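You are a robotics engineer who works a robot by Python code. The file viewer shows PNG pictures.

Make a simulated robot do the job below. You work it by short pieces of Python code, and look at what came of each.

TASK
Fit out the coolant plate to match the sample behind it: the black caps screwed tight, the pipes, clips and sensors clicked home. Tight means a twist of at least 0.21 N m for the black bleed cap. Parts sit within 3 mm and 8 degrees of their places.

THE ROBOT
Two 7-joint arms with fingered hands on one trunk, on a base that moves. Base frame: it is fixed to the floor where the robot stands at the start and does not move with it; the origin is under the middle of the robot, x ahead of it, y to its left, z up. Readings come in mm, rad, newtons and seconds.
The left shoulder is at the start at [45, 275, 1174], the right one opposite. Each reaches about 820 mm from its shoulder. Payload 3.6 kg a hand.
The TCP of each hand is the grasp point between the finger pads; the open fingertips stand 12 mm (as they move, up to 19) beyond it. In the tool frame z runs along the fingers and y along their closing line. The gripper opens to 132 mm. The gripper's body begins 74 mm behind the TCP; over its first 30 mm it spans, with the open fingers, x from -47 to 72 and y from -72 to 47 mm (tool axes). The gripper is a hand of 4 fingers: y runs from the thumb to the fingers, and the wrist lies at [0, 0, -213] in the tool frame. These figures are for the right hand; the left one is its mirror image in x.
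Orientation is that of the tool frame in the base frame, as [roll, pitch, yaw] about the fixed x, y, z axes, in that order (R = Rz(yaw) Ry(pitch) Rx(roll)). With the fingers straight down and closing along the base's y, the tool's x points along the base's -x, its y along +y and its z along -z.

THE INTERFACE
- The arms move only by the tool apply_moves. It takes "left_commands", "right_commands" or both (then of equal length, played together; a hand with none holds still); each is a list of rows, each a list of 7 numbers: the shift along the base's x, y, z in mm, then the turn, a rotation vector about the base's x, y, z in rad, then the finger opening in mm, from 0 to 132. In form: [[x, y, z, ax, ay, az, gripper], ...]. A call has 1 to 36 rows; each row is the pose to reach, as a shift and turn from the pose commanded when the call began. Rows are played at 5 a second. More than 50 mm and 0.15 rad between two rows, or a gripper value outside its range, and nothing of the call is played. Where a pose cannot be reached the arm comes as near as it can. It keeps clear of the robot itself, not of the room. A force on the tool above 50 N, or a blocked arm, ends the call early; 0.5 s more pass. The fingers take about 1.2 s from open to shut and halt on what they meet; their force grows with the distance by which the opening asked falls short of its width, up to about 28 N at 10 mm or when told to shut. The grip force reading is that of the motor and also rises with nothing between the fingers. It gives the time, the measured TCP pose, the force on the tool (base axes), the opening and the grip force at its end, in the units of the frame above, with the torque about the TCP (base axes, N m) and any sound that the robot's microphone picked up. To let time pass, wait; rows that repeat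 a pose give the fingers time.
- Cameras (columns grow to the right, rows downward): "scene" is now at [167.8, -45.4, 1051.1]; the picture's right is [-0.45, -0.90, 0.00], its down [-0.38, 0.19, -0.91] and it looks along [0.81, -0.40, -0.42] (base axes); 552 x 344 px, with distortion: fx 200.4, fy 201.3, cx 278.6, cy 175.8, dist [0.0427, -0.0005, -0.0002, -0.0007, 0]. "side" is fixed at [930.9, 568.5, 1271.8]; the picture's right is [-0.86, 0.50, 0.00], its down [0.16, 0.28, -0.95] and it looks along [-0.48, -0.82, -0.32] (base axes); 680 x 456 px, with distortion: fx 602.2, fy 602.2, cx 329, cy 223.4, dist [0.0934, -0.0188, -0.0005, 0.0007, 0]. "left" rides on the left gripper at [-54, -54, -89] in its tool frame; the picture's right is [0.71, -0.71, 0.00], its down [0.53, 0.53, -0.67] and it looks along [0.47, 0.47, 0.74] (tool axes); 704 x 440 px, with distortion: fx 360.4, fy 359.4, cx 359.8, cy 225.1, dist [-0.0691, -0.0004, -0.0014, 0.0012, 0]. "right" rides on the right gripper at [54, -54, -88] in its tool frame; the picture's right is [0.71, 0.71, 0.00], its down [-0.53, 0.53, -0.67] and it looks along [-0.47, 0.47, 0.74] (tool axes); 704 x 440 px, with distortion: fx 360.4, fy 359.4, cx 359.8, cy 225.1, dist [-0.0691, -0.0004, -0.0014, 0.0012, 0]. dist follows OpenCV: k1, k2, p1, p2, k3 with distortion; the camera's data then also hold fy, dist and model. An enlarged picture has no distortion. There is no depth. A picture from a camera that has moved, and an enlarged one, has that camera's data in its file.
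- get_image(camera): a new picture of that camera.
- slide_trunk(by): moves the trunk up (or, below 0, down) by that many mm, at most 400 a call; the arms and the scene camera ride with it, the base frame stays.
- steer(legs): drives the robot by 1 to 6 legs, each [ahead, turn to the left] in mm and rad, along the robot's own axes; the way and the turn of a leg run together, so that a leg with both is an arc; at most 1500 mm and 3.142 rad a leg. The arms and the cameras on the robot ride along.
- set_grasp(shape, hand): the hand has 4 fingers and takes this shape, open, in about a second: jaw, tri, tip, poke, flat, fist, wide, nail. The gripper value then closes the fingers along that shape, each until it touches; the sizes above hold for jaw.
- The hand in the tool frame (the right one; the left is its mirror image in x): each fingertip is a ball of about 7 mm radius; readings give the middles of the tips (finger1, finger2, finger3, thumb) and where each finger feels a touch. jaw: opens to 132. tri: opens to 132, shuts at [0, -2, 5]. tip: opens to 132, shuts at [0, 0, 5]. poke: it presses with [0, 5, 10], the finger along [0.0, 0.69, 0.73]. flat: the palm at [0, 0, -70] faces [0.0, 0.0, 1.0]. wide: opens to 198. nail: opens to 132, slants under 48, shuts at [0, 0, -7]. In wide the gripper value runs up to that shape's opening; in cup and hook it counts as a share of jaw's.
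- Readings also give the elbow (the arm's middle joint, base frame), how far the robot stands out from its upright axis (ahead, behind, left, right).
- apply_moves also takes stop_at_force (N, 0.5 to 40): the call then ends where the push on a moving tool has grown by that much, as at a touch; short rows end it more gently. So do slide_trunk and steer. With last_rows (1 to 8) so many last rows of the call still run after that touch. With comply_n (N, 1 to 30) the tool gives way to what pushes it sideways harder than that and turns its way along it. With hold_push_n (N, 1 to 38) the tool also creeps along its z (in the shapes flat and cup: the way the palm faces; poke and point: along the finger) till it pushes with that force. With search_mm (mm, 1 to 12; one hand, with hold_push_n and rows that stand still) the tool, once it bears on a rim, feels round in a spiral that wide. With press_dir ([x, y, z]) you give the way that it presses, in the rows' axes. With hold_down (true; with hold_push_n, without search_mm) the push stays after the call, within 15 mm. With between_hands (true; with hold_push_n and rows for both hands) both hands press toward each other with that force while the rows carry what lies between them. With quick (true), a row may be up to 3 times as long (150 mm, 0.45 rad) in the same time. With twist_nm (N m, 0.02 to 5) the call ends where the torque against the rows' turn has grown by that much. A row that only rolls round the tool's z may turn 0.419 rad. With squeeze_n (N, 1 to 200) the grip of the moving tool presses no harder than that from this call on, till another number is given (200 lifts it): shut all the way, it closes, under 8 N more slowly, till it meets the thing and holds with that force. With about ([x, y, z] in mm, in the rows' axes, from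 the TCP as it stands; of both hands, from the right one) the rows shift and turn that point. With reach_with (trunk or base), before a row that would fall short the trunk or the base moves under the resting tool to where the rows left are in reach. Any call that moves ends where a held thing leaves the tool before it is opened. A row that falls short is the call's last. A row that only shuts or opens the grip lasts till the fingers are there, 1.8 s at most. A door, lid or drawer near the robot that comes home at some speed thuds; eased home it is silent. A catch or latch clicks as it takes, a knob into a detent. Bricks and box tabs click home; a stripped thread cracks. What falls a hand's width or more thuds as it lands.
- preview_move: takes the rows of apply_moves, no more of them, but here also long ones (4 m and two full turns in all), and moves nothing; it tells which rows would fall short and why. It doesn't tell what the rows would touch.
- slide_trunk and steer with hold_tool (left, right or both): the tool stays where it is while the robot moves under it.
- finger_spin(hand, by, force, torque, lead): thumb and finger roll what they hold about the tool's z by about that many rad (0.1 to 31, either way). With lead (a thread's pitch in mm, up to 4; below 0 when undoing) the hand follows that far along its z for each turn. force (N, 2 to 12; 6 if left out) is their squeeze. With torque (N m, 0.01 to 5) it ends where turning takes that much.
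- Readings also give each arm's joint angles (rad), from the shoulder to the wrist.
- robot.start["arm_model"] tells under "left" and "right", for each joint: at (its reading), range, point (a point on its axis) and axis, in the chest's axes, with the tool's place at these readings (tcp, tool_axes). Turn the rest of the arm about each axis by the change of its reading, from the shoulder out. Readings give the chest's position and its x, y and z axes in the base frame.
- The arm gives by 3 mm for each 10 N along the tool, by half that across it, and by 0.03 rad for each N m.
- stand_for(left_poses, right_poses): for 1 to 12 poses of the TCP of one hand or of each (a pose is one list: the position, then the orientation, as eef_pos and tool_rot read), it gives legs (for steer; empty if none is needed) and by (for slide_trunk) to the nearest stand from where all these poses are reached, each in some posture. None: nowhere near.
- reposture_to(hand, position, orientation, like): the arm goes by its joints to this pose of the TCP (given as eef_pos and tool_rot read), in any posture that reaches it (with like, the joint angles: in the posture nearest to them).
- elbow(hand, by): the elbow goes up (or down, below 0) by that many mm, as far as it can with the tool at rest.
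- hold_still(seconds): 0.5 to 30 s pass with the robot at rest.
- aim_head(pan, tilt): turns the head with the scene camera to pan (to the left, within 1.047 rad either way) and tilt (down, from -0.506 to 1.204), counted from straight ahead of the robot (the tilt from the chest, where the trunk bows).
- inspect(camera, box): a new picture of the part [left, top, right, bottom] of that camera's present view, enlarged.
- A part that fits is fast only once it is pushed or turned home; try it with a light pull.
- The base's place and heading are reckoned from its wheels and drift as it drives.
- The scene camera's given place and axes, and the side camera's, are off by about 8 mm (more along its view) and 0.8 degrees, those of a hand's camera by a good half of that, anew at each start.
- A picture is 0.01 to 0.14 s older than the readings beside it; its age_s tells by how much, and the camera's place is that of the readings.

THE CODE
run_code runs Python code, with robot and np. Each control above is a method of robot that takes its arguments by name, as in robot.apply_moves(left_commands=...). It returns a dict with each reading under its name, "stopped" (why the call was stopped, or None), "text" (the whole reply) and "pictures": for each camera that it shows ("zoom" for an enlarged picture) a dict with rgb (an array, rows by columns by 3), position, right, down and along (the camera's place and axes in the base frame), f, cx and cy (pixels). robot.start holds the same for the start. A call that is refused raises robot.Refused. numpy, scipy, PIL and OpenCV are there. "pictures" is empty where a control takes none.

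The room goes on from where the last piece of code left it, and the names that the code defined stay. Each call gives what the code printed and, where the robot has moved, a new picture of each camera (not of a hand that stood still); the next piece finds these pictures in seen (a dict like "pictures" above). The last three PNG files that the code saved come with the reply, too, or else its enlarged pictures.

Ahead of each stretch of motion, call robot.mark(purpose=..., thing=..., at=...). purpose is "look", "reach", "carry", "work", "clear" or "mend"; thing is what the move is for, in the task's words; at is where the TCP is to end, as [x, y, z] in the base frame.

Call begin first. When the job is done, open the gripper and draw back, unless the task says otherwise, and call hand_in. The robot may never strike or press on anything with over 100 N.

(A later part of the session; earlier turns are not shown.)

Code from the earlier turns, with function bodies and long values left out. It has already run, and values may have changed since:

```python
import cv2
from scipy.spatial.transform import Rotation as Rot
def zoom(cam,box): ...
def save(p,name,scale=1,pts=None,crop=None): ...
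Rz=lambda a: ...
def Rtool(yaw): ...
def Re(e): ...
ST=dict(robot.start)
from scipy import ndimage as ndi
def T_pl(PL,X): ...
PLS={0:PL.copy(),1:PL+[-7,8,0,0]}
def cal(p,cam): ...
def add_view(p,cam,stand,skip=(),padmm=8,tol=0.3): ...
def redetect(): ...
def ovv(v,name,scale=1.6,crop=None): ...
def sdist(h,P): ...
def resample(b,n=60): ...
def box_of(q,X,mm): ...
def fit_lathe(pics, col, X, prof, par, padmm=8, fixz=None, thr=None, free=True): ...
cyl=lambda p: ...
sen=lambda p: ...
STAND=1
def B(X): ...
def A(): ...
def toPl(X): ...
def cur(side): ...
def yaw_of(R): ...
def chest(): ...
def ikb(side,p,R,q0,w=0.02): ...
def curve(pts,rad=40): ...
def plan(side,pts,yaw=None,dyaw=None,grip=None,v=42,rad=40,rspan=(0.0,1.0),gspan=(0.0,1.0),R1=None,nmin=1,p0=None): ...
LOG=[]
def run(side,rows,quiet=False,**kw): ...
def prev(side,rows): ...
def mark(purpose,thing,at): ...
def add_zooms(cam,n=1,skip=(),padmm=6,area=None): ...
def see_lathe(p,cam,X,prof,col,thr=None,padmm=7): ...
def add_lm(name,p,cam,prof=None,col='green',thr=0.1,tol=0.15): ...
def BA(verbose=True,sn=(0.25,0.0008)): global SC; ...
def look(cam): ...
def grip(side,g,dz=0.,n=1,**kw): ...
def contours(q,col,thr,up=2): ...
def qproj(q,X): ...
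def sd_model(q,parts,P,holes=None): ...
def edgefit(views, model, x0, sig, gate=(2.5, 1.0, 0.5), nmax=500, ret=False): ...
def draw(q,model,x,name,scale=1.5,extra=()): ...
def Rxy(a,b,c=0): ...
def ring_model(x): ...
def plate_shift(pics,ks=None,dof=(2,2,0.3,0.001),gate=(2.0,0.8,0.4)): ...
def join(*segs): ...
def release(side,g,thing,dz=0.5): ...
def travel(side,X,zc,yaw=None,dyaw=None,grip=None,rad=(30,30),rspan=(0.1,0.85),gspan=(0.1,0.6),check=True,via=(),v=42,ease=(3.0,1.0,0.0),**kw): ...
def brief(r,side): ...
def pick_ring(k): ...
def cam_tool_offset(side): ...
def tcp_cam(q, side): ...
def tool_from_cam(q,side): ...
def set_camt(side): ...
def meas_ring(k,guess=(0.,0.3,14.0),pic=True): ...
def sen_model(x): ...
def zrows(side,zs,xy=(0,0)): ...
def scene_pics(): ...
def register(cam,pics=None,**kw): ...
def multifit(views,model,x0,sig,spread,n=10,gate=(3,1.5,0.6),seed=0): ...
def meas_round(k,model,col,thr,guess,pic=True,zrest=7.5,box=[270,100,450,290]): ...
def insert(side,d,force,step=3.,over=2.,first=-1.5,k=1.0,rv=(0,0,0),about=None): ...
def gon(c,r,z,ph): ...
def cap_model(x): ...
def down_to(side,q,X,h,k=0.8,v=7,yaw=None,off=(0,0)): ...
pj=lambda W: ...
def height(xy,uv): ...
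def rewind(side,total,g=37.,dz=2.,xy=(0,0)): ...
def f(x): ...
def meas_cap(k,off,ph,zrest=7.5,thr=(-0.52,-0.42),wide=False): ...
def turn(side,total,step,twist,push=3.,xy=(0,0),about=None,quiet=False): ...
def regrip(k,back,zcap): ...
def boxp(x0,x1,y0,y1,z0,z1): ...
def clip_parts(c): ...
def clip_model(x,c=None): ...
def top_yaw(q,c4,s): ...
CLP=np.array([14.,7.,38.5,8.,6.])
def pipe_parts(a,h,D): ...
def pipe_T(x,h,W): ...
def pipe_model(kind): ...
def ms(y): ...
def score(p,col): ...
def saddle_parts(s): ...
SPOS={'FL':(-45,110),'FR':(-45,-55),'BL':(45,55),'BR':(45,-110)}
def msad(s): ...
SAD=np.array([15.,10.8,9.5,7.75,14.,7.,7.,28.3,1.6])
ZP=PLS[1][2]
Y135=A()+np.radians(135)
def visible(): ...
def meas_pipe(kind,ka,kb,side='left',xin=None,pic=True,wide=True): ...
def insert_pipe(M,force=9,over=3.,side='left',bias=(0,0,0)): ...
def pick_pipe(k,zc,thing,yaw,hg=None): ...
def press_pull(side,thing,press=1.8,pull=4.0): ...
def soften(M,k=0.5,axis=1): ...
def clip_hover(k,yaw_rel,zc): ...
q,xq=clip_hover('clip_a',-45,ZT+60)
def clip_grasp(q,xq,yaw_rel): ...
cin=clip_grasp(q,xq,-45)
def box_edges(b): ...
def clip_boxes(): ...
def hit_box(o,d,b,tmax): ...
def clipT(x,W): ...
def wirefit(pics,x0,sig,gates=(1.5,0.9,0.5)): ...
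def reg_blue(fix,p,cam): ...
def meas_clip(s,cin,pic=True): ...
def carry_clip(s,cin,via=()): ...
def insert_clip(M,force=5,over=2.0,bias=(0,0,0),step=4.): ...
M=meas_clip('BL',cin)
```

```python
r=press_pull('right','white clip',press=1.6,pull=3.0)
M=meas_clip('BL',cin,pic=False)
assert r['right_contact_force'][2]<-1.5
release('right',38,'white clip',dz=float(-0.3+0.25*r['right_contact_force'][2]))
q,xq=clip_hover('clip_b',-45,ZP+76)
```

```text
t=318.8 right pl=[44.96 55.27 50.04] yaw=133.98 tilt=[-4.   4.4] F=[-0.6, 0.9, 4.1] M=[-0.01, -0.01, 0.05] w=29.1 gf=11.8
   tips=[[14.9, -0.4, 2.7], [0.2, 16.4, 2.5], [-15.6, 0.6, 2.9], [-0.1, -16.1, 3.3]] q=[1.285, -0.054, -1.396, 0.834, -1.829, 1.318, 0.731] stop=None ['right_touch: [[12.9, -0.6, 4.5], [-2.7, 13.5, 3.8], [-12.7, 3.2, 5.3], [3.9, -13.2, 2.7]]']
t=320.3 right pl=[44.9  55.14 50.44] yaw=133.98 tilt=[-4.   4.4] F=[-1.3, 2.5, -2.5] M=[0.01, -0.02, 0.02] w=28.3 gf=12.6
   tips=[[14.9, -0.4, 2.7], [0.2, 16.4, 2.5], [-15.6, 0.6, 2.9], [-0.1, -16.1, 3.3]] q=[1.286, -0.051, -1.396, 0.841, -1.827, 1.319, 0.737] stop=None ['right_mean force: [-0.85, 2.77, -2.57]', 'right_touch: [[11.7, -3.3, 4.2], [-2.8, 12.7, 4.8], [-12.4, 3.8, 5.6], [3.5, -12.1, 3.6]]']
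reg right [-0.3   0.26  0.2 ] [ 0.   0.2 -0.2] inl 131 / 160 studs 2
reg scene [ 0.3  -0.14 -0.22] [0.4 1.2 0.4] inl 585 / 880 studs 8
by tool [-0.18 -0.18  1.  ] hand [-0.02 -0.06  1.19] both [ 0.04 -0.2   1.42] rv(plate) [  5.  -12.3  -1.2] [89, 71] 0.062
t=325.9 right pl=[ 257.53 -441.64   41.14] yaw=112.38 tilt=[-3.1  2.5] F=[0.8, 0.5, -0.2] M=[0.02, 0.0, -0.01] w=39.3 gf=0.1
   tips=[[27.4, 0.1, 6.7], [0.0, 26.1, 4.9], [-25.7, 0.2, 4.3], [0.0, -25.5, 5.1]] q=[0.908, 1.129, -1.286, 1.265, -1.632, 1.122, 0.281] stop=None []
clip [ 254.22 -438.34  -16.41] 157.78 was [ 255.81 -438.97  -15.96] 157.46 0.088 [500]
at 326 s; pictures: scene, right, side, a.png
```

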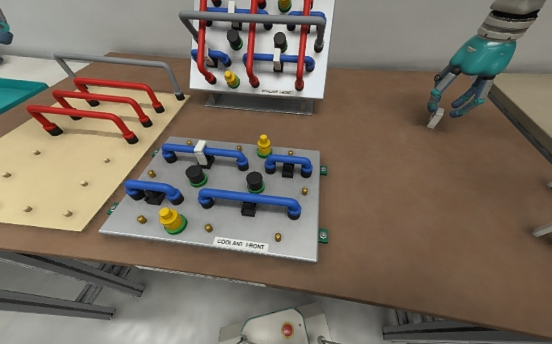

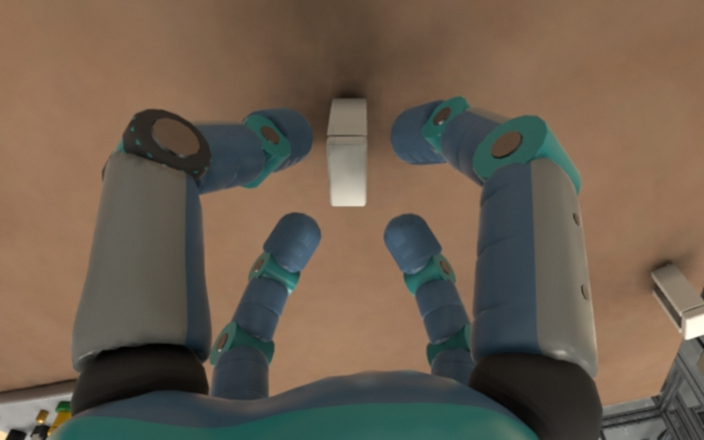

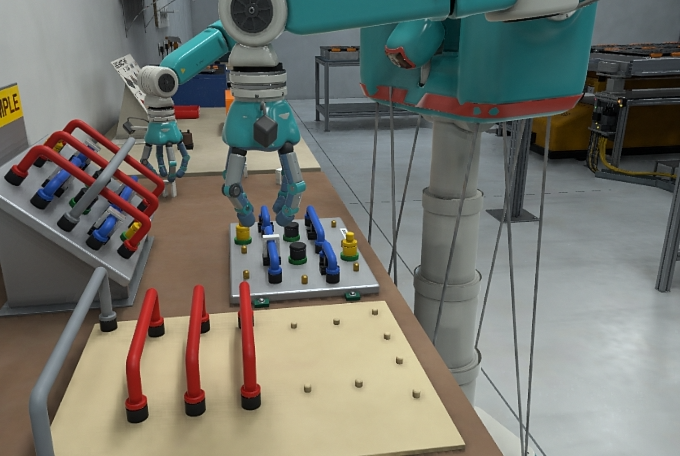

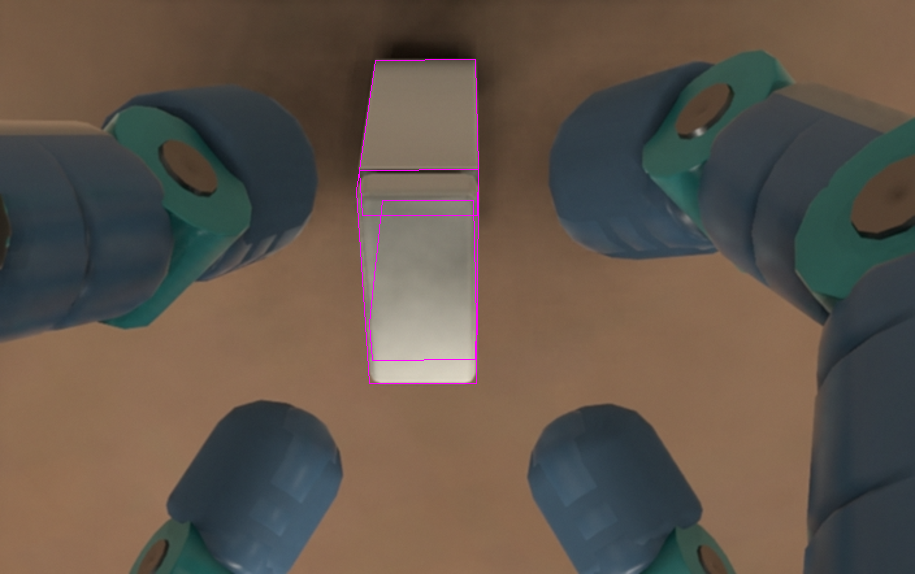

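```python
cin=clip_grasp(q,xq,-45)
r=carry_clip('FL',cin)
M=meas_clip('FL',cin)
prev('right',[[0,0,-20.,0,0,0,0.],[0,0,-42.,0,0,0,0.]])
```

```text
corr [ -0.33   2.57 -16.2 ]
left to centre [ 0.34 -0.3  -0.42] 0.051
t=328.7 right pl=[ 253.69 -437.77   25.14] yaw=112.61 tilt=[-3.  -1.7] F=[0.2, 0.3, 0.3] M=[-0.01, 0.0, -0.02] w=30.1 gf=12.8
   tips=[[15.1, 0.1, 2.2], [0.3, 15.7, 2.2], [-14.4, 0.8, 3.2], [0.4, -16.5, 2.6]] q=[0.888, 1.101, -1.293, 1.243, -1.648, 1.094, 0.278] stop=None ['right_mean force: [-0.17, -0.75, -0.02]', 'right_touch: [[12.5, -2.9, 3.3], [-2.8, 13.1, 2.8], [-11.9, 3.1, 3.2], [2.8, -14.2, 3.0]]']
in hand [-0.71 -0.25 42.09] [0.02 0.03] 408.5903809094217 0.117
Traceback (most recent call last):
  File "code106", line 3, in <module>
    r=carry_clip('FL',cin)
  File "code103", line 68, in carry_clip
    return travel('right',B([*SPOS[s],47])-off,ZP+98,yaw=yw,rad=(25,6),ease=(1.5,0.5,0.),via=via)
  File "code38", line 11, in travel
    if 'every row' not in t: raise RuntimeError(t)
                             ^^^^^^^^^^^^^^^^^^^^^
RuntimeError: right hand would fall short: row 18, 19, 20, 21, 22 (row 18: the arm would meet the robot's body; short by 21.0 mm and 0.0 rad; no clear posture reaches the last pose from here; it does with the tool turned by [0.087, -0.244, 0.0] rad about the base axes; with reach_with the robot looks for a place from which the rows are in reach)
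at 329 s; pictures: scene, right, side, a.png
```

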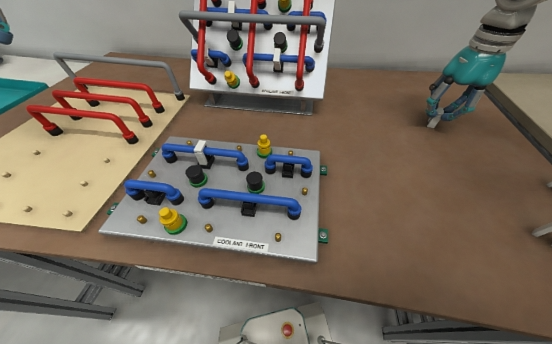

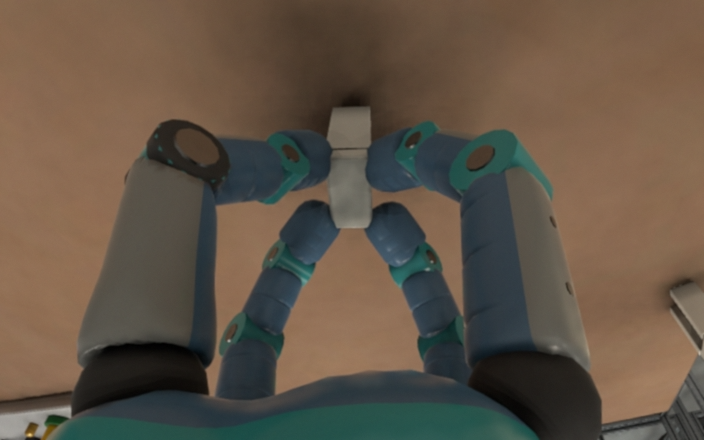

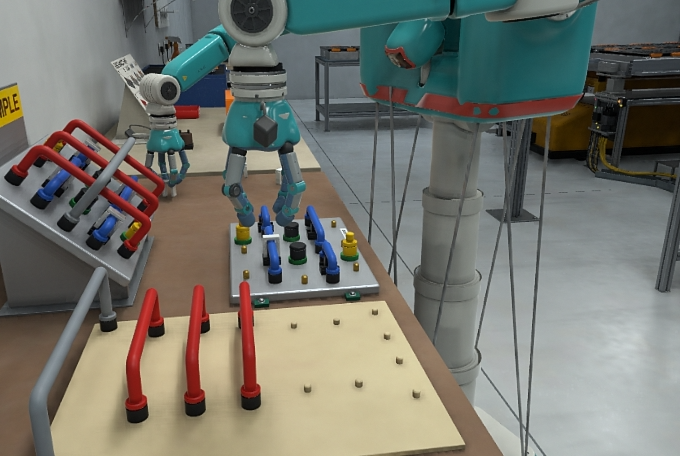

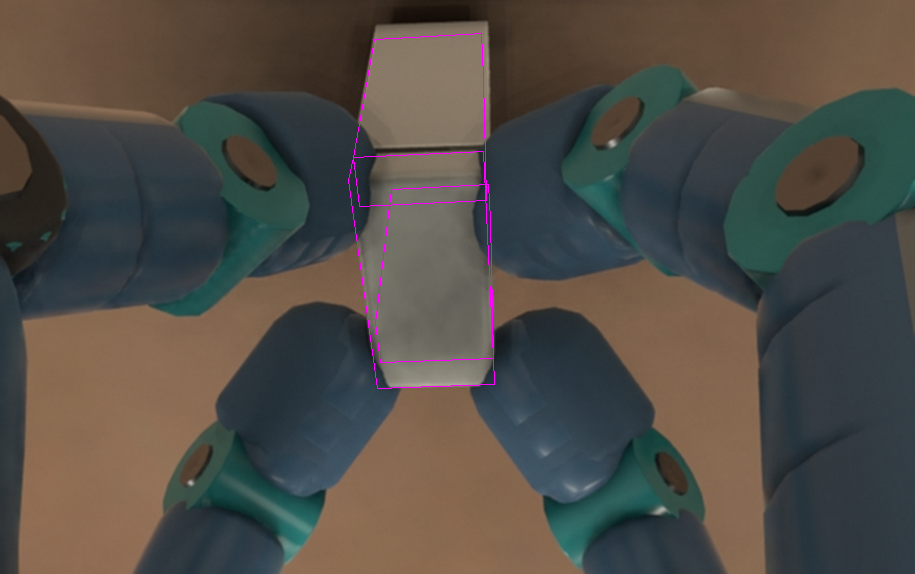

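```python
def inhand_clip():
    q=cal(zoom('right',[270,90,450,280]),'right'); P=tcp_cam(q,'right'); R=tool_from_cam(q,'right'); best=None
    for dz in (39,40.5):
      for da in (-1.2,0,1.2):
        x0=np.r_[P+R@[-da*.707,da*.707,dz],0,0,yaw_of(R)+np.radians(45.3)]
        x,info=edgefit([(q,contours(q,'clip',0.76))],clip_model,x0,[1,1,1,.015,.015,.02],gate=(2,1.0,0.5))
        P_=contours(q,'clip',0.76); s=((x[:3]-q['position'])@q['along'])/q['f']; sc_=(np.abs(sd_model(q,clip_model(x)[0],P_))*s<0.2).sum()
        if best is None or sc_>best[0]: best=(sc_,x,info)
    _,x,info=best; print('in hand',R.T@(x[:3]-P),x[3:5],np.degrees(x[5]-yaw_of(R)),info['mad']); draw(q,clip_model,x,'a.png',1.3); return R.T@(x[:3]-P),x[5]-yaw_of(R)
cin=inhand_clip()
rx,ry,rh=ST['robot x, y, heading']; print('stand now',toPl([rx,ry,0]),np.degrees(rh-A()))
def emul(side,stand,pts,yaw,dz=0):
    sx,sy,sh=stand; sh=np.radians(sh); out=[]
    for X in pts:
        p=Rz(-sh)@(np.array(X,float)-[sx,sy,0]); out.append(Rz(rh)@p+[rx,ry,ZP-dz])
    P,R=cur(side); y=(np.radians(yaw)-sh+rh-yaw_of(R)+np.pi)%(2*np.pi)-np.pi
    rows=[[0,0,80.,0,0,0,30.]]+[[float(v) for v in np.r_[o-P,0,0,y,30]] for o in out]
    t=robot.preview_move(**{side+'_commands':rows})['text'].split('\n')[0]
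    q,e,el=ikb(side,out[-1],Rtool(yaw_of(R)+y),[1.2,0.5,-1.4,1.3,-1.7,1.3,0.5])
    return t[:150],q
now=(*toPl([rx,ry,0])[:2],np.degrees(rh-A()))
for st,dz in [(now,0),(now,-35),((now[0],now[1],27),0),((-345,30,-15),0),((-345,30,-15),-100),((-345,0,-15),-100),((-340,60,-10),-100)]:
    print(st,dz,'FL',*emul('right',st,[(0,-100,98),(-45,110,98),(-45,110,48)],135,dz))
```

```text
in hand [ 0.51 -1.18 39.94] [-0. -0.] 46.84258562278175 0.049
stand now [-357.6  -167.   -865.66] 20.159471658889498
(np.float64(-357.6027082414081), np.float64(-167.00420902653522), np.float64(20.159471658889498)) 0 FL right hand would fall short: row 3, 4 (row 3: the arm would meet the robot's body; short by 25.0 mm and 0.0 rad; the last pose is in reach with the tr [ 1.34 -0.3  -1.45  0.69 -1.8   1.29  0.83]
(np.float64(-357.6027082414081), np.float64(-167.00420902653522), np.float64(20.159471658889498)) -35 FL right hand would fall short: row 3, 4 (row 3: the arm would meet the robot's body; short by 20.0 mm and 0.0 rad; no clear posture reaches the last pos [ 1.4  -0.23 -1.42  0.82 -1.78  1.35  0.9 ]
(np.float64(-357.6027082414081), np.float64(-167.00420902653522), 27) 0 FL every row is in reach [ 1.29 -0.1  -1.46  0.95 -1.84  1.31  1.01]
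(-345, 30, -15) 0 FL right hand would fall short: row 3, 4 (row 3: the arm would meet the robot's body; short by 23.0 mm and 0.0 rad; the last pose is in reach with the tr [ 1.3  -0.22 -1.55  1.23 -1.9   1.34  0.69]
(-345, 30, -15) -100 FL right hand would fall short: row 3, 4 (row 3: the arm would meet the robot's body; short by 18.0 mm and 0.0 rad; the last pose is in reach with the tr [ 1.49 -0.14 -1.4   1.41 -1.76  1.47  0.78]
(-345, 0, -15) -100 FL right hand would fall short: row 3, 4 (row 3: the arm would meet the robot's body; short by 47.0 mm and 0.0 rad; no clear posture reaches the last pos [ 1.51 -0.24 -1.39  1.27 -1.75  1.47  0.75]
(-340, 60, -10) -100 FL every row is in reach [ 1.44  0.04 -1.41  1.62 -1.78  1.48  0.9 ]
at 329 s; pictures: scene, side, a.png
```

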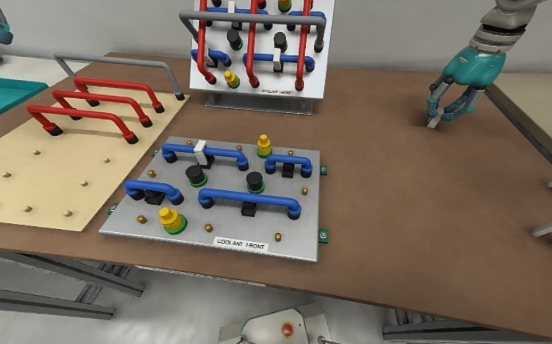

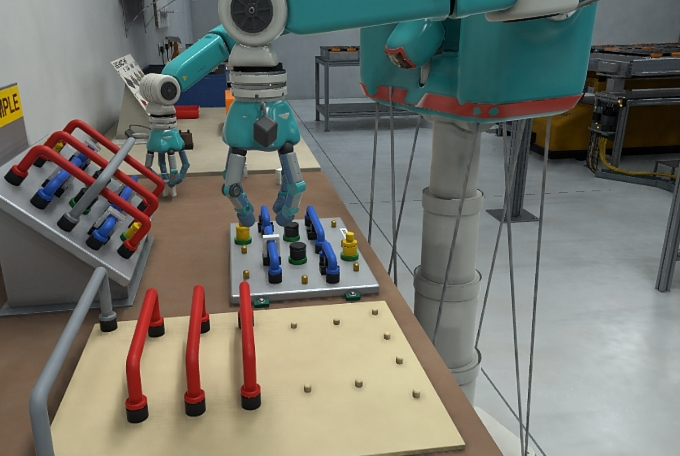

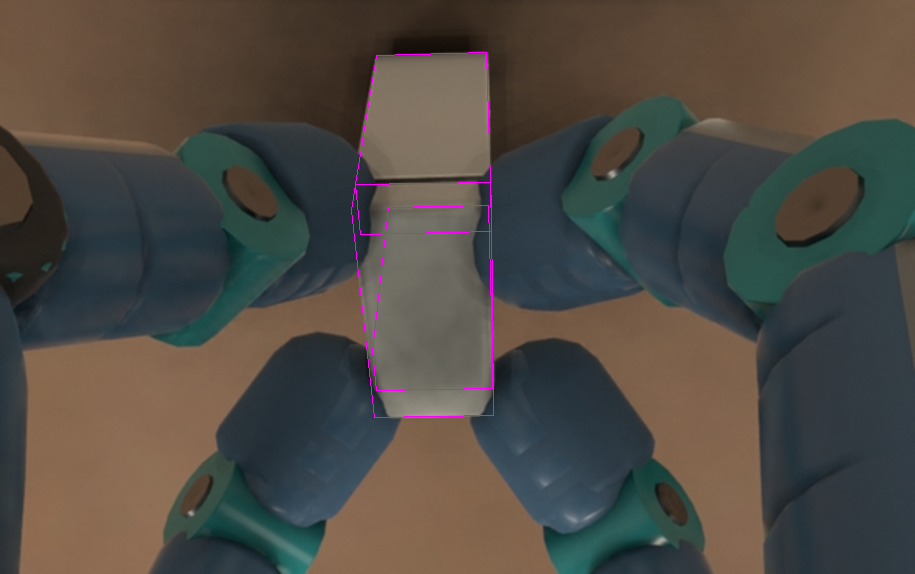

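```python
import inspect as _i
r=carry_clip('BR',cin); M=meas_clip('BR',cin); print(M['d'])
```

```text
t=332.5 right pl=[  44.71 -109.69   86.54] yaw=133.29 tilt=[ 4.7 -0.9] F=[-0.5, 1.0, 0.2] M=[0.0, 0.04, -0.03] w=30.1 gf=12.4
   tips=[[15.1, 0.1, 2.2], [0.3, 15.7, 2.2], [-15.1, 0.1, 2.1], [0.4, -16.5, 2.6]] q=[1.162, 0.557, -1.379, 1.747, -1.908, 1.412, 1.021] stop=None ['right_touch: [[11.5, -2.9, 3.0], [-2.4, 12.9, 3.2], [-12.0, 3.1, 3.4], [2.8, -14.1, 3.7]]']
reg right [-0.41  1.04 -0.48] [-0.5 -0.7 -2.8] inl 179 / 300 studs 5
reg scene [ 0.22 -0.28 -0.32] [0.6 0.9 0.6] inl 541 / 800 studs 7
by tool [ 0.85  0.74 38.18] hand [ 1.45  0.56 38.04] both [ 1.57  0.57 38.58] rv(plate) [  1.7 -21.8 -16.1] [79, 52] 0.048
[ -1.67   0.03 -38.58]
at 332 s; pictures: scene, right, side, a.png, b.png
```

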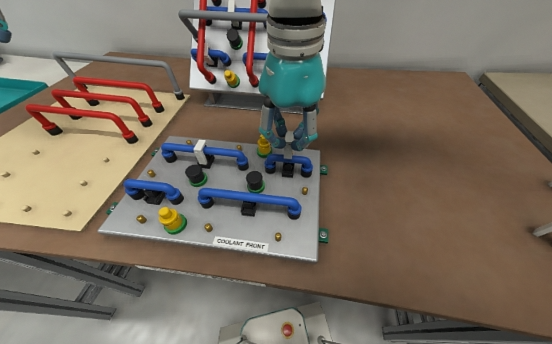

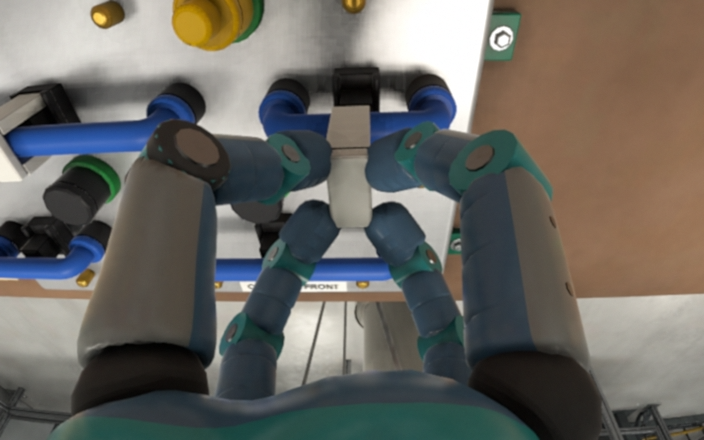

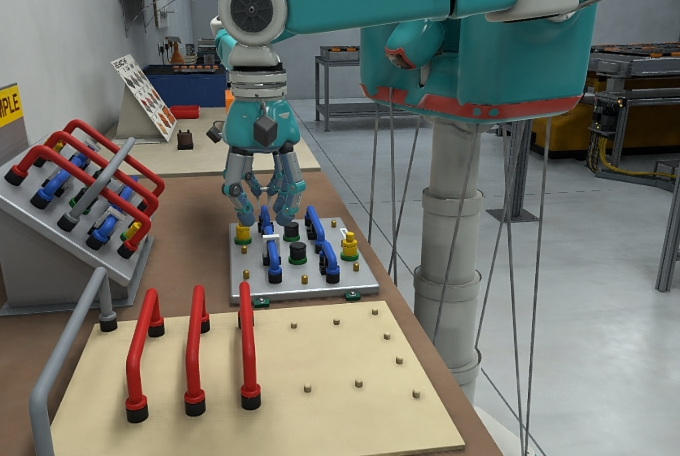

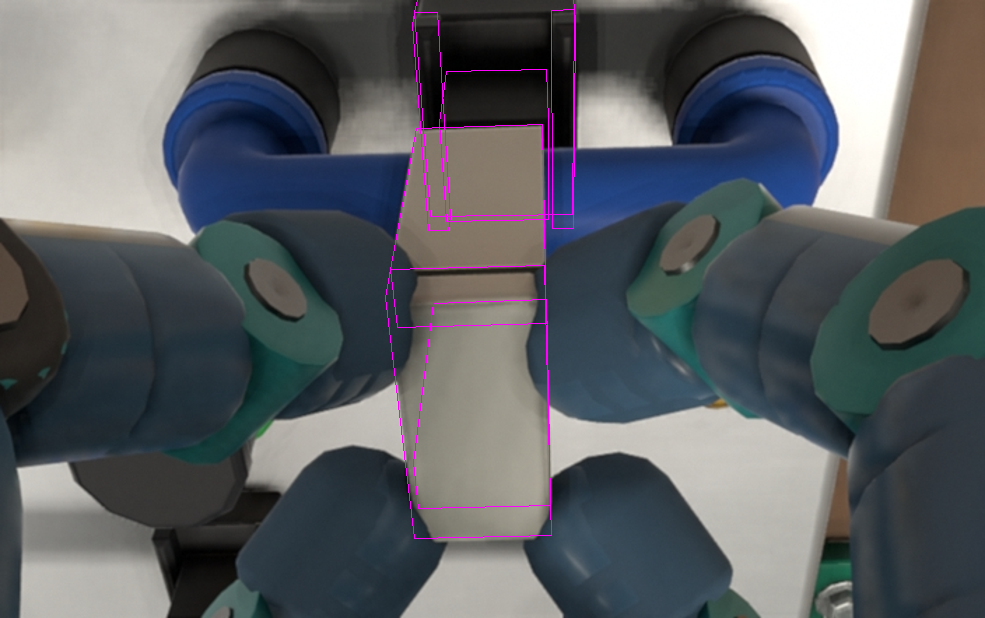

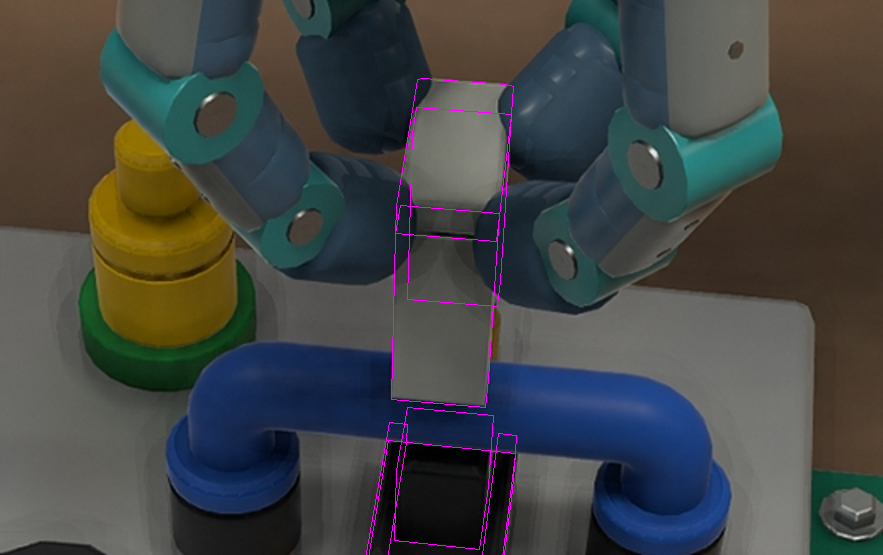

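```python
mark('work','white clip',cur('right')[0]+M['d']); r=insert_clip(M,bias=(-0.1,-0.1,0)); print([l for l in r['text'].split('\n') if 'heard' in l])
```

```text
t=335.5 right pl=[  43.98 -111.69   52.14] yaw=132.79 tilt=[ -0.3 -18. ] F=[0.8, -0.1, 0.3] M=[-0.01, 0.0, 0.02] w=30.0 gf=11.8
   tips=[[15.1, 0.1, 2.2], [0.3, 15.7, 2.2], [-14.6, -0.5, 3.6], [0.4, -16.5, 2.6]] q=[1.114, 0.525, -1.421, 1.702, -1.984, 1.363, 1.028] stop=stopped in row 12 (right hand): the force on the tool changed by as much as was asked; the commanded pose now  ['right_touch: [[12.3, -1.5, 5.0], [-2.9, 12.8, 2.2], [-12.1, 2.8, 3.1], [3.2, -14.4, 3.6]]']
[]
at 335 s; pictures: scene, right, side
```

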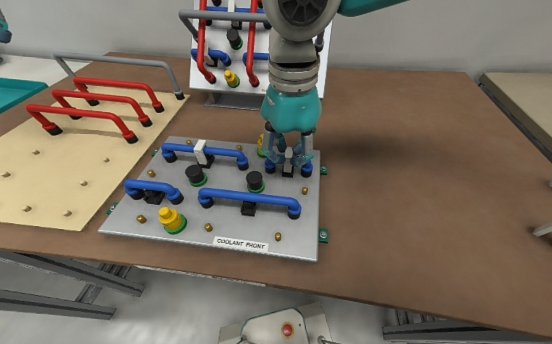

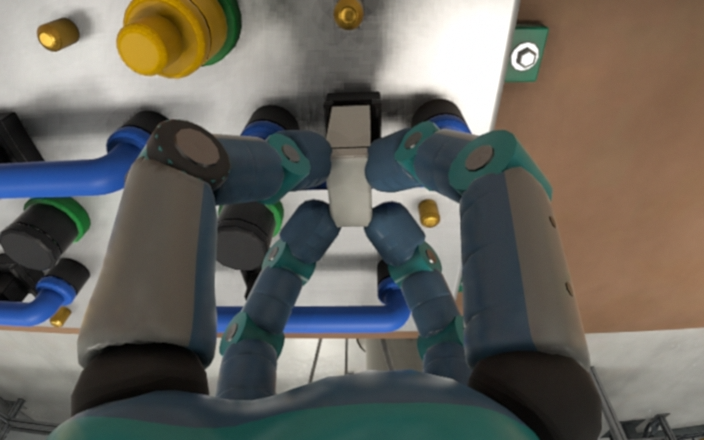

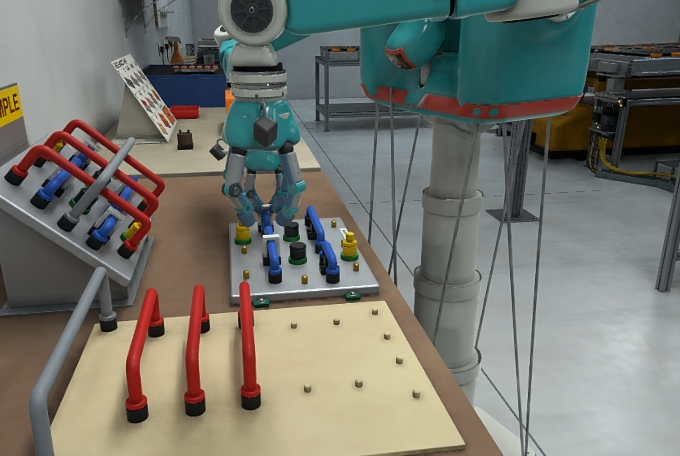

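```python
print(r['stopped']); M=meas_clip('BR',cin); print(M['d'])
```

```text
stopped in row 12 (right hand): the force on the tool changed by as much as was asked; the commanded pose now lies on the row's line, as far along as the tool got
reg right [ 0.46 -0.91 -0.58] [ 0.4  1.2 -2.1] inl 214 / 320 studs 4
reg scene [ 0.19 -0.15 -0.27] [0.6 1.1 0.4] inl 545 / 800 studs 7
by tool [-0.47  0.23  2.86] hand [0.3  0.32 3.11] both [0.55 0.16 3.83] rv(plate) [-4.3 -7.7  2.2] [114, 84] 0.093
[-0.57  0.05 -3.83]
at 335 s; pictures: a.png, b.png
```

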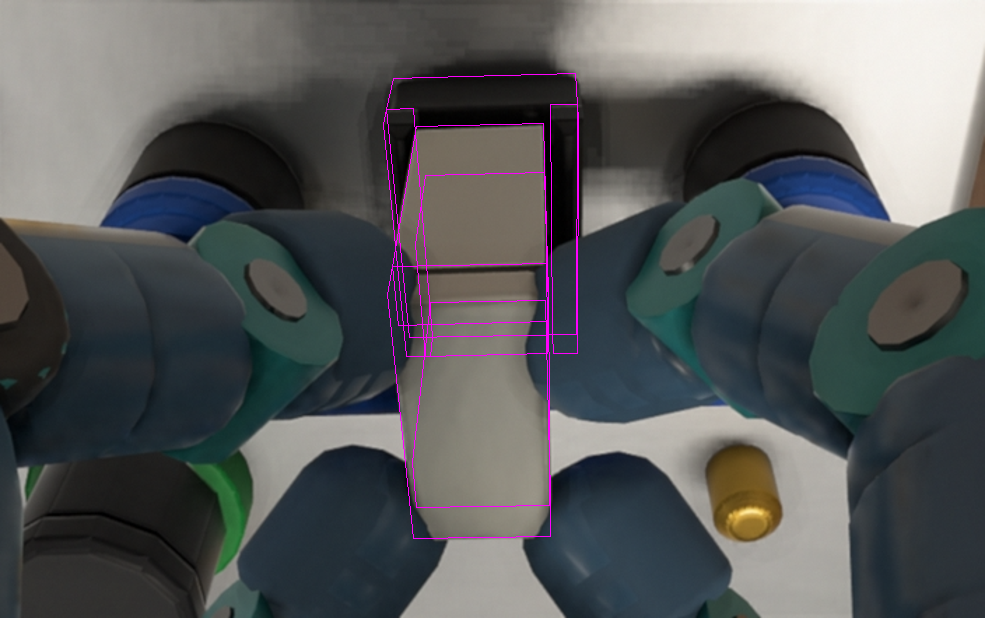

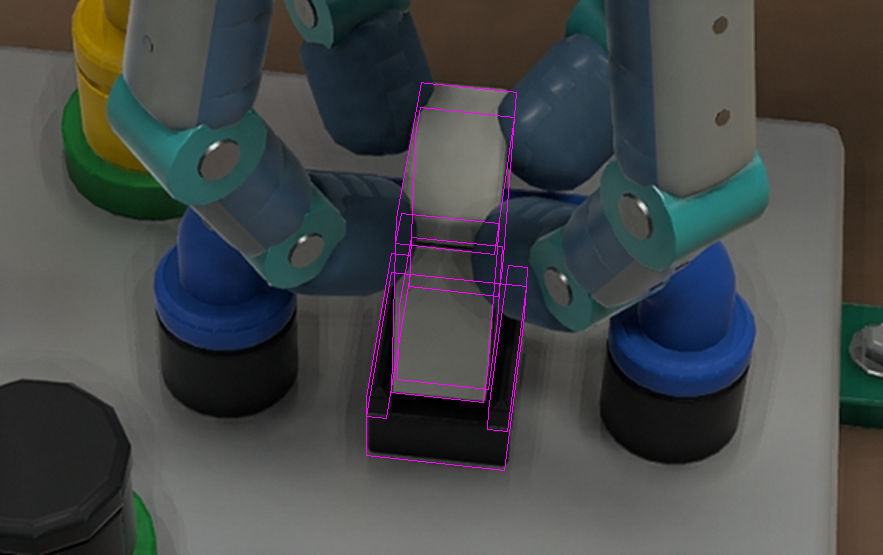

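```python
dx,dy=M['d'][:2]*0.7
r=run('right',zrows('right',[-1.5,-3,-4.5,-5.5],xy=(dx,dy)),stop_at_force=9); print([l for l in r['text'].split('\n') if 'heard' in l]); M=meas_clip('BR',cin)
```

```text
t=337.0 right pl=[  43.94 -111.59   51.64] yaw=132.96 tilt=[ -2.1 -18.8] F=[0.7, -0.3, 4.3] M=[-0.06, 0.0, 0.01] w=30.5 gf=12.0
   tips=[[15.1, 0.1, 2.2], [0.3, 15.7, 2.2], [-15.0, 0.1, 2.0], [0.4, -16.5, 2.6]] q=[1.114, 0.524, -1.422, 1.702, -1.988, 1.363, 1.028] stop=stopped in row 4 (right hand): the force on the tool changed by as much as was asked; the commanded pose now l ['right_touch: [[12.5, -1.4, 5.3], [-3.0, 13.5, 2.7], [-11.9, 2.4, 3.2], [3.3, -14.3, 3.2]]']
[]
reg right [ 0.81 -0.88 -0.7 ] [ 0.7 -0.4 -1.3] inl 213 / 320 studs 4
reg scene [ 0.23 -0.15 -0.38] [0.6 1.1 0.3] inl 531 / 800 studs 7
by tool [-0.37  0.27  2.85] hand [0.46 0.08 3.15] both [ 0.62 -0.08  3.64] rv(plate) [ 2.3 -2.2  4.6] [112, 79] 0.076
at 337 s; pictures: scene, side, a.png, b.png
```

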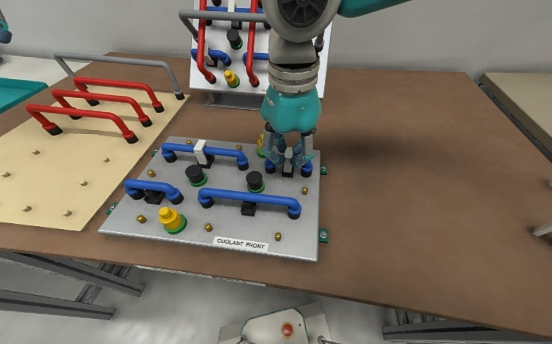

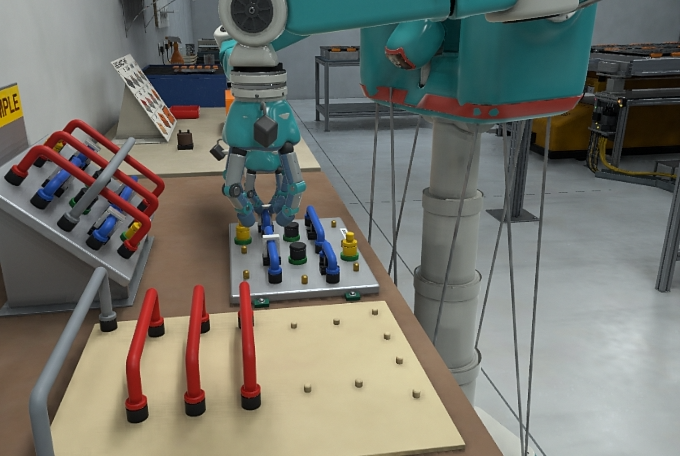

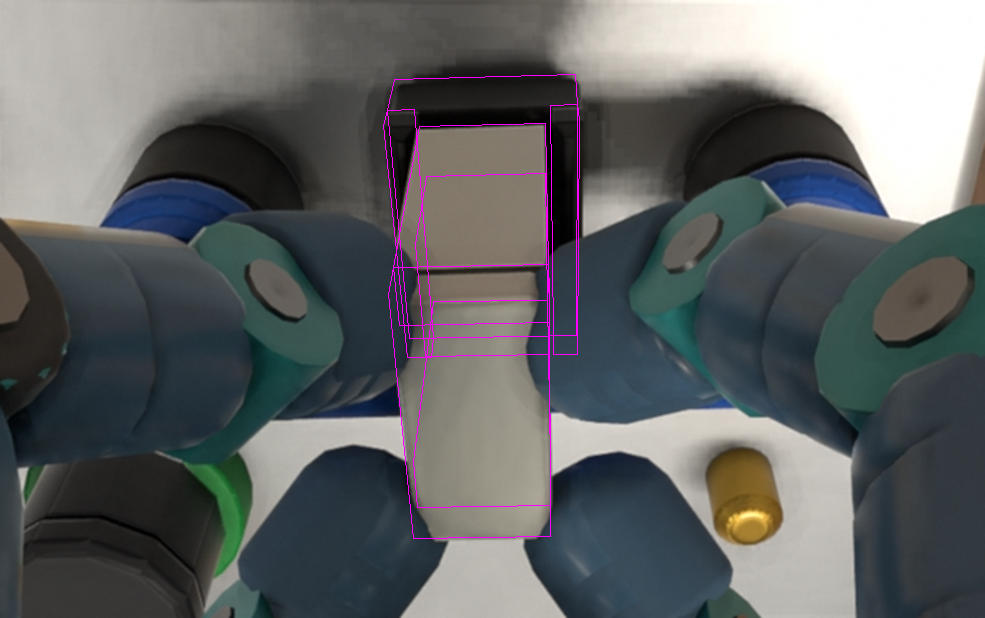

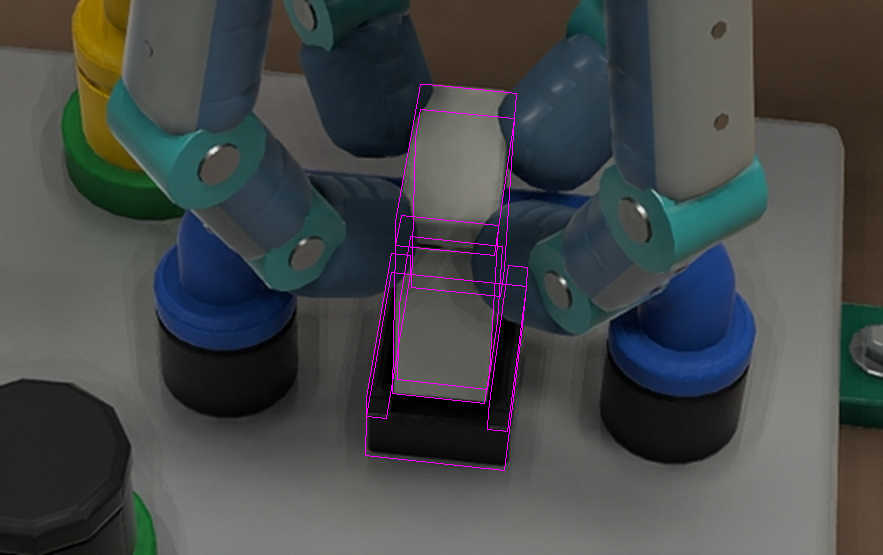

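```python
for r_ in LOG[-22:]:
    if 'right_eef_pos' in r_:
        p_=toPl(r_['right_eef_pos'])
        if p_[2]<60 and abs(p_[0]-45)<5:
            R_=Re(r_['right_tool_rot']); tl=Rot.from_matrix(R_@Rtool(yaw_of(R_)).T).as_rotvec()
            print(r_['t'],p_,np.round(Rz(-A())@tl*1000,1),r_['right_contact_force'],r_['right_moment'],r_.get('right_touch'),[l for l in r_['text'].split('\n') if 'heard' in l])
print(SAD)
qs=cal(look('scene'),'scene'); z1=zoom('scene',box_of(qs,B([45,-110,35]),45)); save(z1,'a.png')
z2=zoom('side',[225,180,315,250]); save(z2,'b.png')
```

```text
317.7 [45.05 55.31 50.14] [-6.   1.9  0. ] [-0.6, -1.6, 3.5] [-0.03, -0.01, 0.01] [[13.6, -1.7, 4.1], [-3.2, 12.9, 4.3], [-12.0, 3.5, 4.9], [2.9, -12.7, 3.8]] ['heard: snap']
318.8 [44.96 55.27 50.04] [-5.3  2.6  0. ] [-0.6, 0.9, 4.1] [-0.01, -0.01, 0.05] [[12.9, -0.6, 4.5], [-2.7, 13.5, 3.8], [-12.7, 3.2, 5.3], [3.9, -13.2, 2.7]] []
320.3 [44.9  55.14 50.44] [-5.3  2.6  0. ] [-1.3, 2.5, -2.5] [0.01, -0.02, 0.02] [[11.7, -3.3, 4.2], [-2.8, 12.7, 4.8], [-12.4, 3.8, 5.6], [3.5, -12.1, 3.6]] []
321.8 [45.4  55.23 50.54] [-4.6  4.8  0. ] [-0.8, -0.8, 0.0] [0.02, -0.01, -0.03] None []
335.5 [  43.98 -111.69   52.14] [  6.1 -16.9  -0.1] [0.8, -0.1, 0.3] [-0.01, 0.0, 0.02] [[12.3, -1.5, 5.0], [-2.9, 12.8, 2.2], [-12.1, 2.8, 3.1], [3.2, -14.4, 3.6]] []
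337.0 [  43.94 -111.59   51.64] [  4.7 -18.3  -0.1] [0.7, -0.3, 4.3] [-0.06, 0.0, 0.01] [[12.5, -1.4, 5.3], [-3.0, 13.5, 2.7], [-11.9, 2.4, 3.2], [3.3, -14.3, 3.2]] []
[15.   10.8   9.5   7.75 14.    7.    7.   28.3   1.6 ]
at 337 s; pictures: a.png, b.png
```

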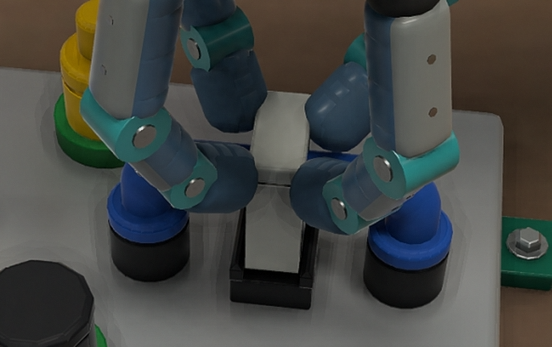

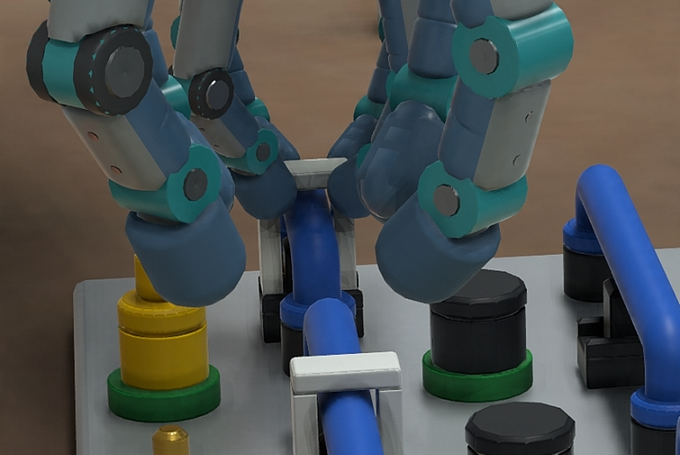

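```python
p=look('right'); zz=zoom('right',[275,70,435,250]); fr=register('right',ks=visible(),pics=[p],sig=(1.5,1.5,1,0.002,0.002,0.002),gate=(3,1.5,0.8,0.5))
qz=fr(zz); Pc=tcp_cam(qz,'right'); print('tcp cam',toPl(Pc), 'clip',toPl(M['x'][:3]))
P,R=cur('right'); tl=Rot.from_matrix(Rtool(Y135)@R.T).as_rotvec(); print(tl)
d=B([44.6,-110,0])-Pc; d[2]=1.8; print(d)
mark('mend','white clip',P+d)
rows=[[0,0,1.3,0,0,0,36.],[float(d[0]*.5),float(d[1]*.5),1.8]+[float(v*.5) for v in tl]+[36.],[float(d[0]),float(d[1]),1.8]+[float(v) for v in tl]+[36.]]
r=run('right',rows)
M=meas_clip('BR',(np.array([0,0,40.5]),np.radians(45)))
```

```text
reg right [ 0.94 -0.98 -0.37] [ 1.   0.9 -2.5] inl 216 / 320 studs 4
tcp cam [  42.65 -110.38   52.34] clip [  45.7  -109.99   13.64]
[0.   0.02 0.04]
[ 1.95 -0.34  1.8 ]
t=337.9 right pl=[  43.85 -111.09   52.94] yaw=134.79 tilt=[1.7 3.6] F=[-1.7, 0.9, 0.3] M=[0.02, 0.0, -0.02] w=34.7 gf=0.0
   tips=[[17.7, -0.6, 2.8], [0.1, 18.9, 2.3], [-18.6, 0.3, 3.2], [0.5, -19.8, 2.8]] q=[1.117, 0.527, -1.417, 1.686, -1.955, 1.361, 0.974] stop=None ['right_touch: [[12.9, -4.4, 2.7], -, -, -]']
reg right [-0.55  1.08 -0.54] [ 0.1  1.3 -2.5] inl 225 / 320 studs 4
reg scene [ 0.23 -0.17 -0.18] [0.5 1.2 0.3] inl 548 / 800 studs 7
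by tool [-0.97 -0.62  3.05] hand [ 0.35 -0.52  3.65] both [ 0.62 -0.63  4.25] rv(plate) [  2.   29.6 -28.4] [104, 98] 0.098
at 338 s; pictures: scene, right, side, a.png, b.png
```

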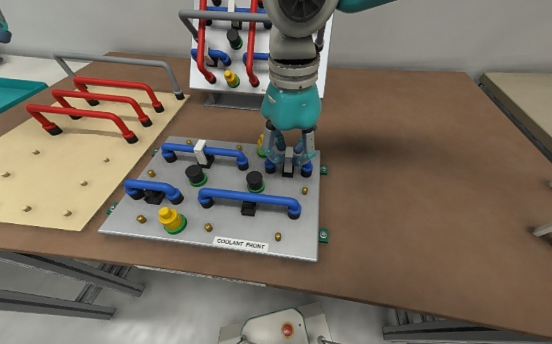

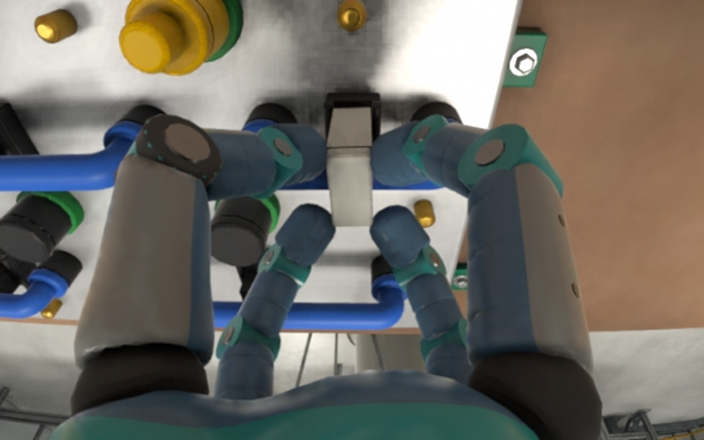

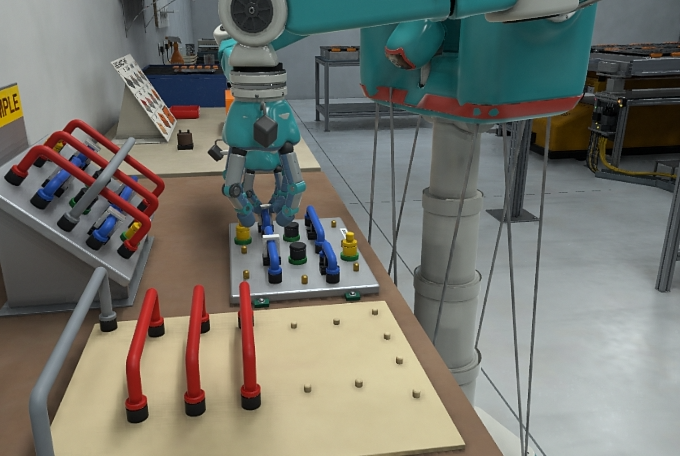

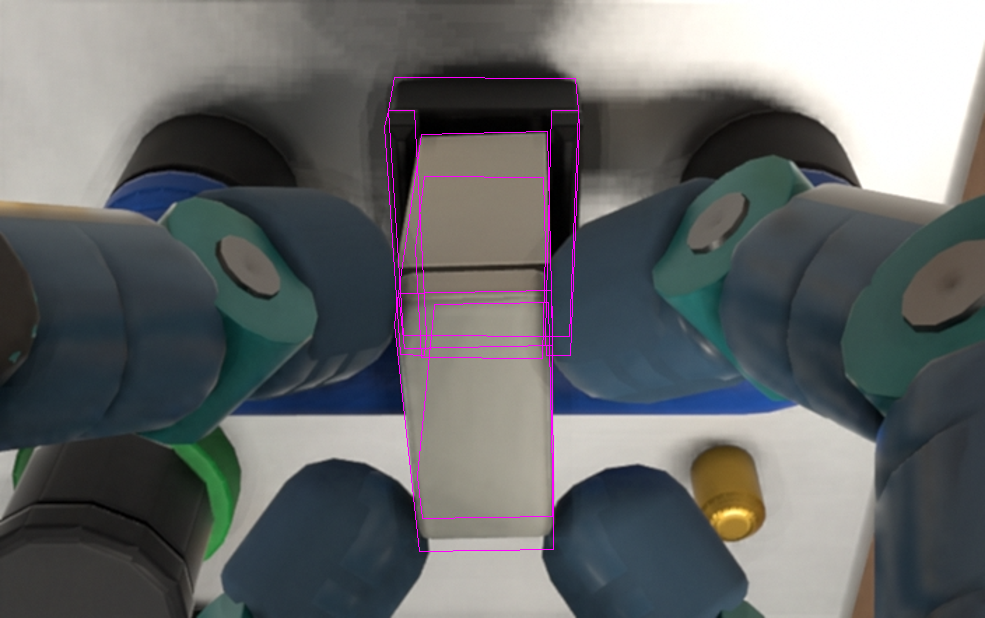

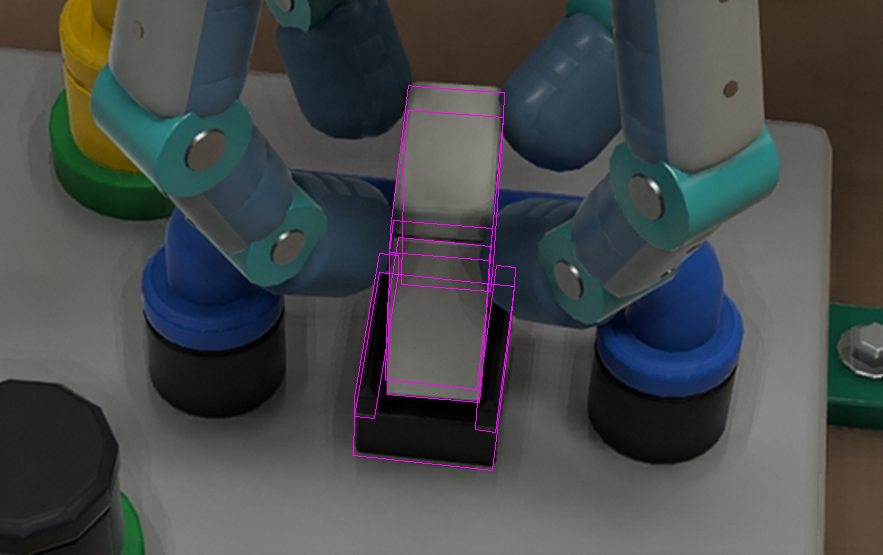

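```python
def free_clip(s,z0=13.,pic=True,x0=None):
    p=look('right'); zz=zoom('right',[275,70,435,250])
    fr=register('right',ks=visible(),pics=[p],sig=(1.5,1.5,1,0.002,0.002,0.002),gate=(3,1.5,0.8,0.5)); fh=register('scene',ks=visible())
    qz=fr(zz); P=tcp_cam(qz,'right')
    if x0 is None: x0=np.r_[B([*SPOS[s],z0]),0,0,A()+np.pi]
    zh=fh(zoom('scene',box_of(cal(look('scene'),'scene'),x0[:3]+[0,0,12],42)))
    x,i2=wirefit([qz,zh],x0,[1,1,1,0.03,0.03,0.03],gates=(1.5,1.0,0.6))
    o=np.array([*SPOS[s],10.]); Rp=Rxy(x[3],x[4])@Rz(x[5])
    print('foot',toPl(clipT(x,[0,0,0])[0])-o,'top',toPl(clipT(x,[0,0,38.5])[0])-o,'yaw',np.degrees(x[5]-A()),'tcp',toPl(P)-o,i2['n'],i2['mad'])
    if pic:
        ex=[T_pl(PLS[STAND],W+[*SPOS[s],0]) for W in saddle_parts(SAD)]; draw(qz,clip_model,x,'a.png',1.4,extra=ex); draw(zh,clip_model,x,'b.png',1.6,extra=ex)
    return x,P
x,Pc=free_clip('BR',13.6,x0=np.r_[B([45.7,-110.3,13.6]),0,0,A()+np.pi])
```

```text
reg right [-0.53  1.08 -0.53] [ 0.1  1.3 -2.3] inl 221 / 320 studs 4
reg scene [ 0.17 -0.16 -0.24] [0.4 1.  0.4] inl 535 / 800 studs 7
foot [-0.02 -0.51  3.81] top [ 2.   -0.41 42.25] yaw 181.45205646898847 tcp [-0.9  -0.67 43.54] [131, 118] 0.12
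at 338 s; pictures: a.png, b.png
```

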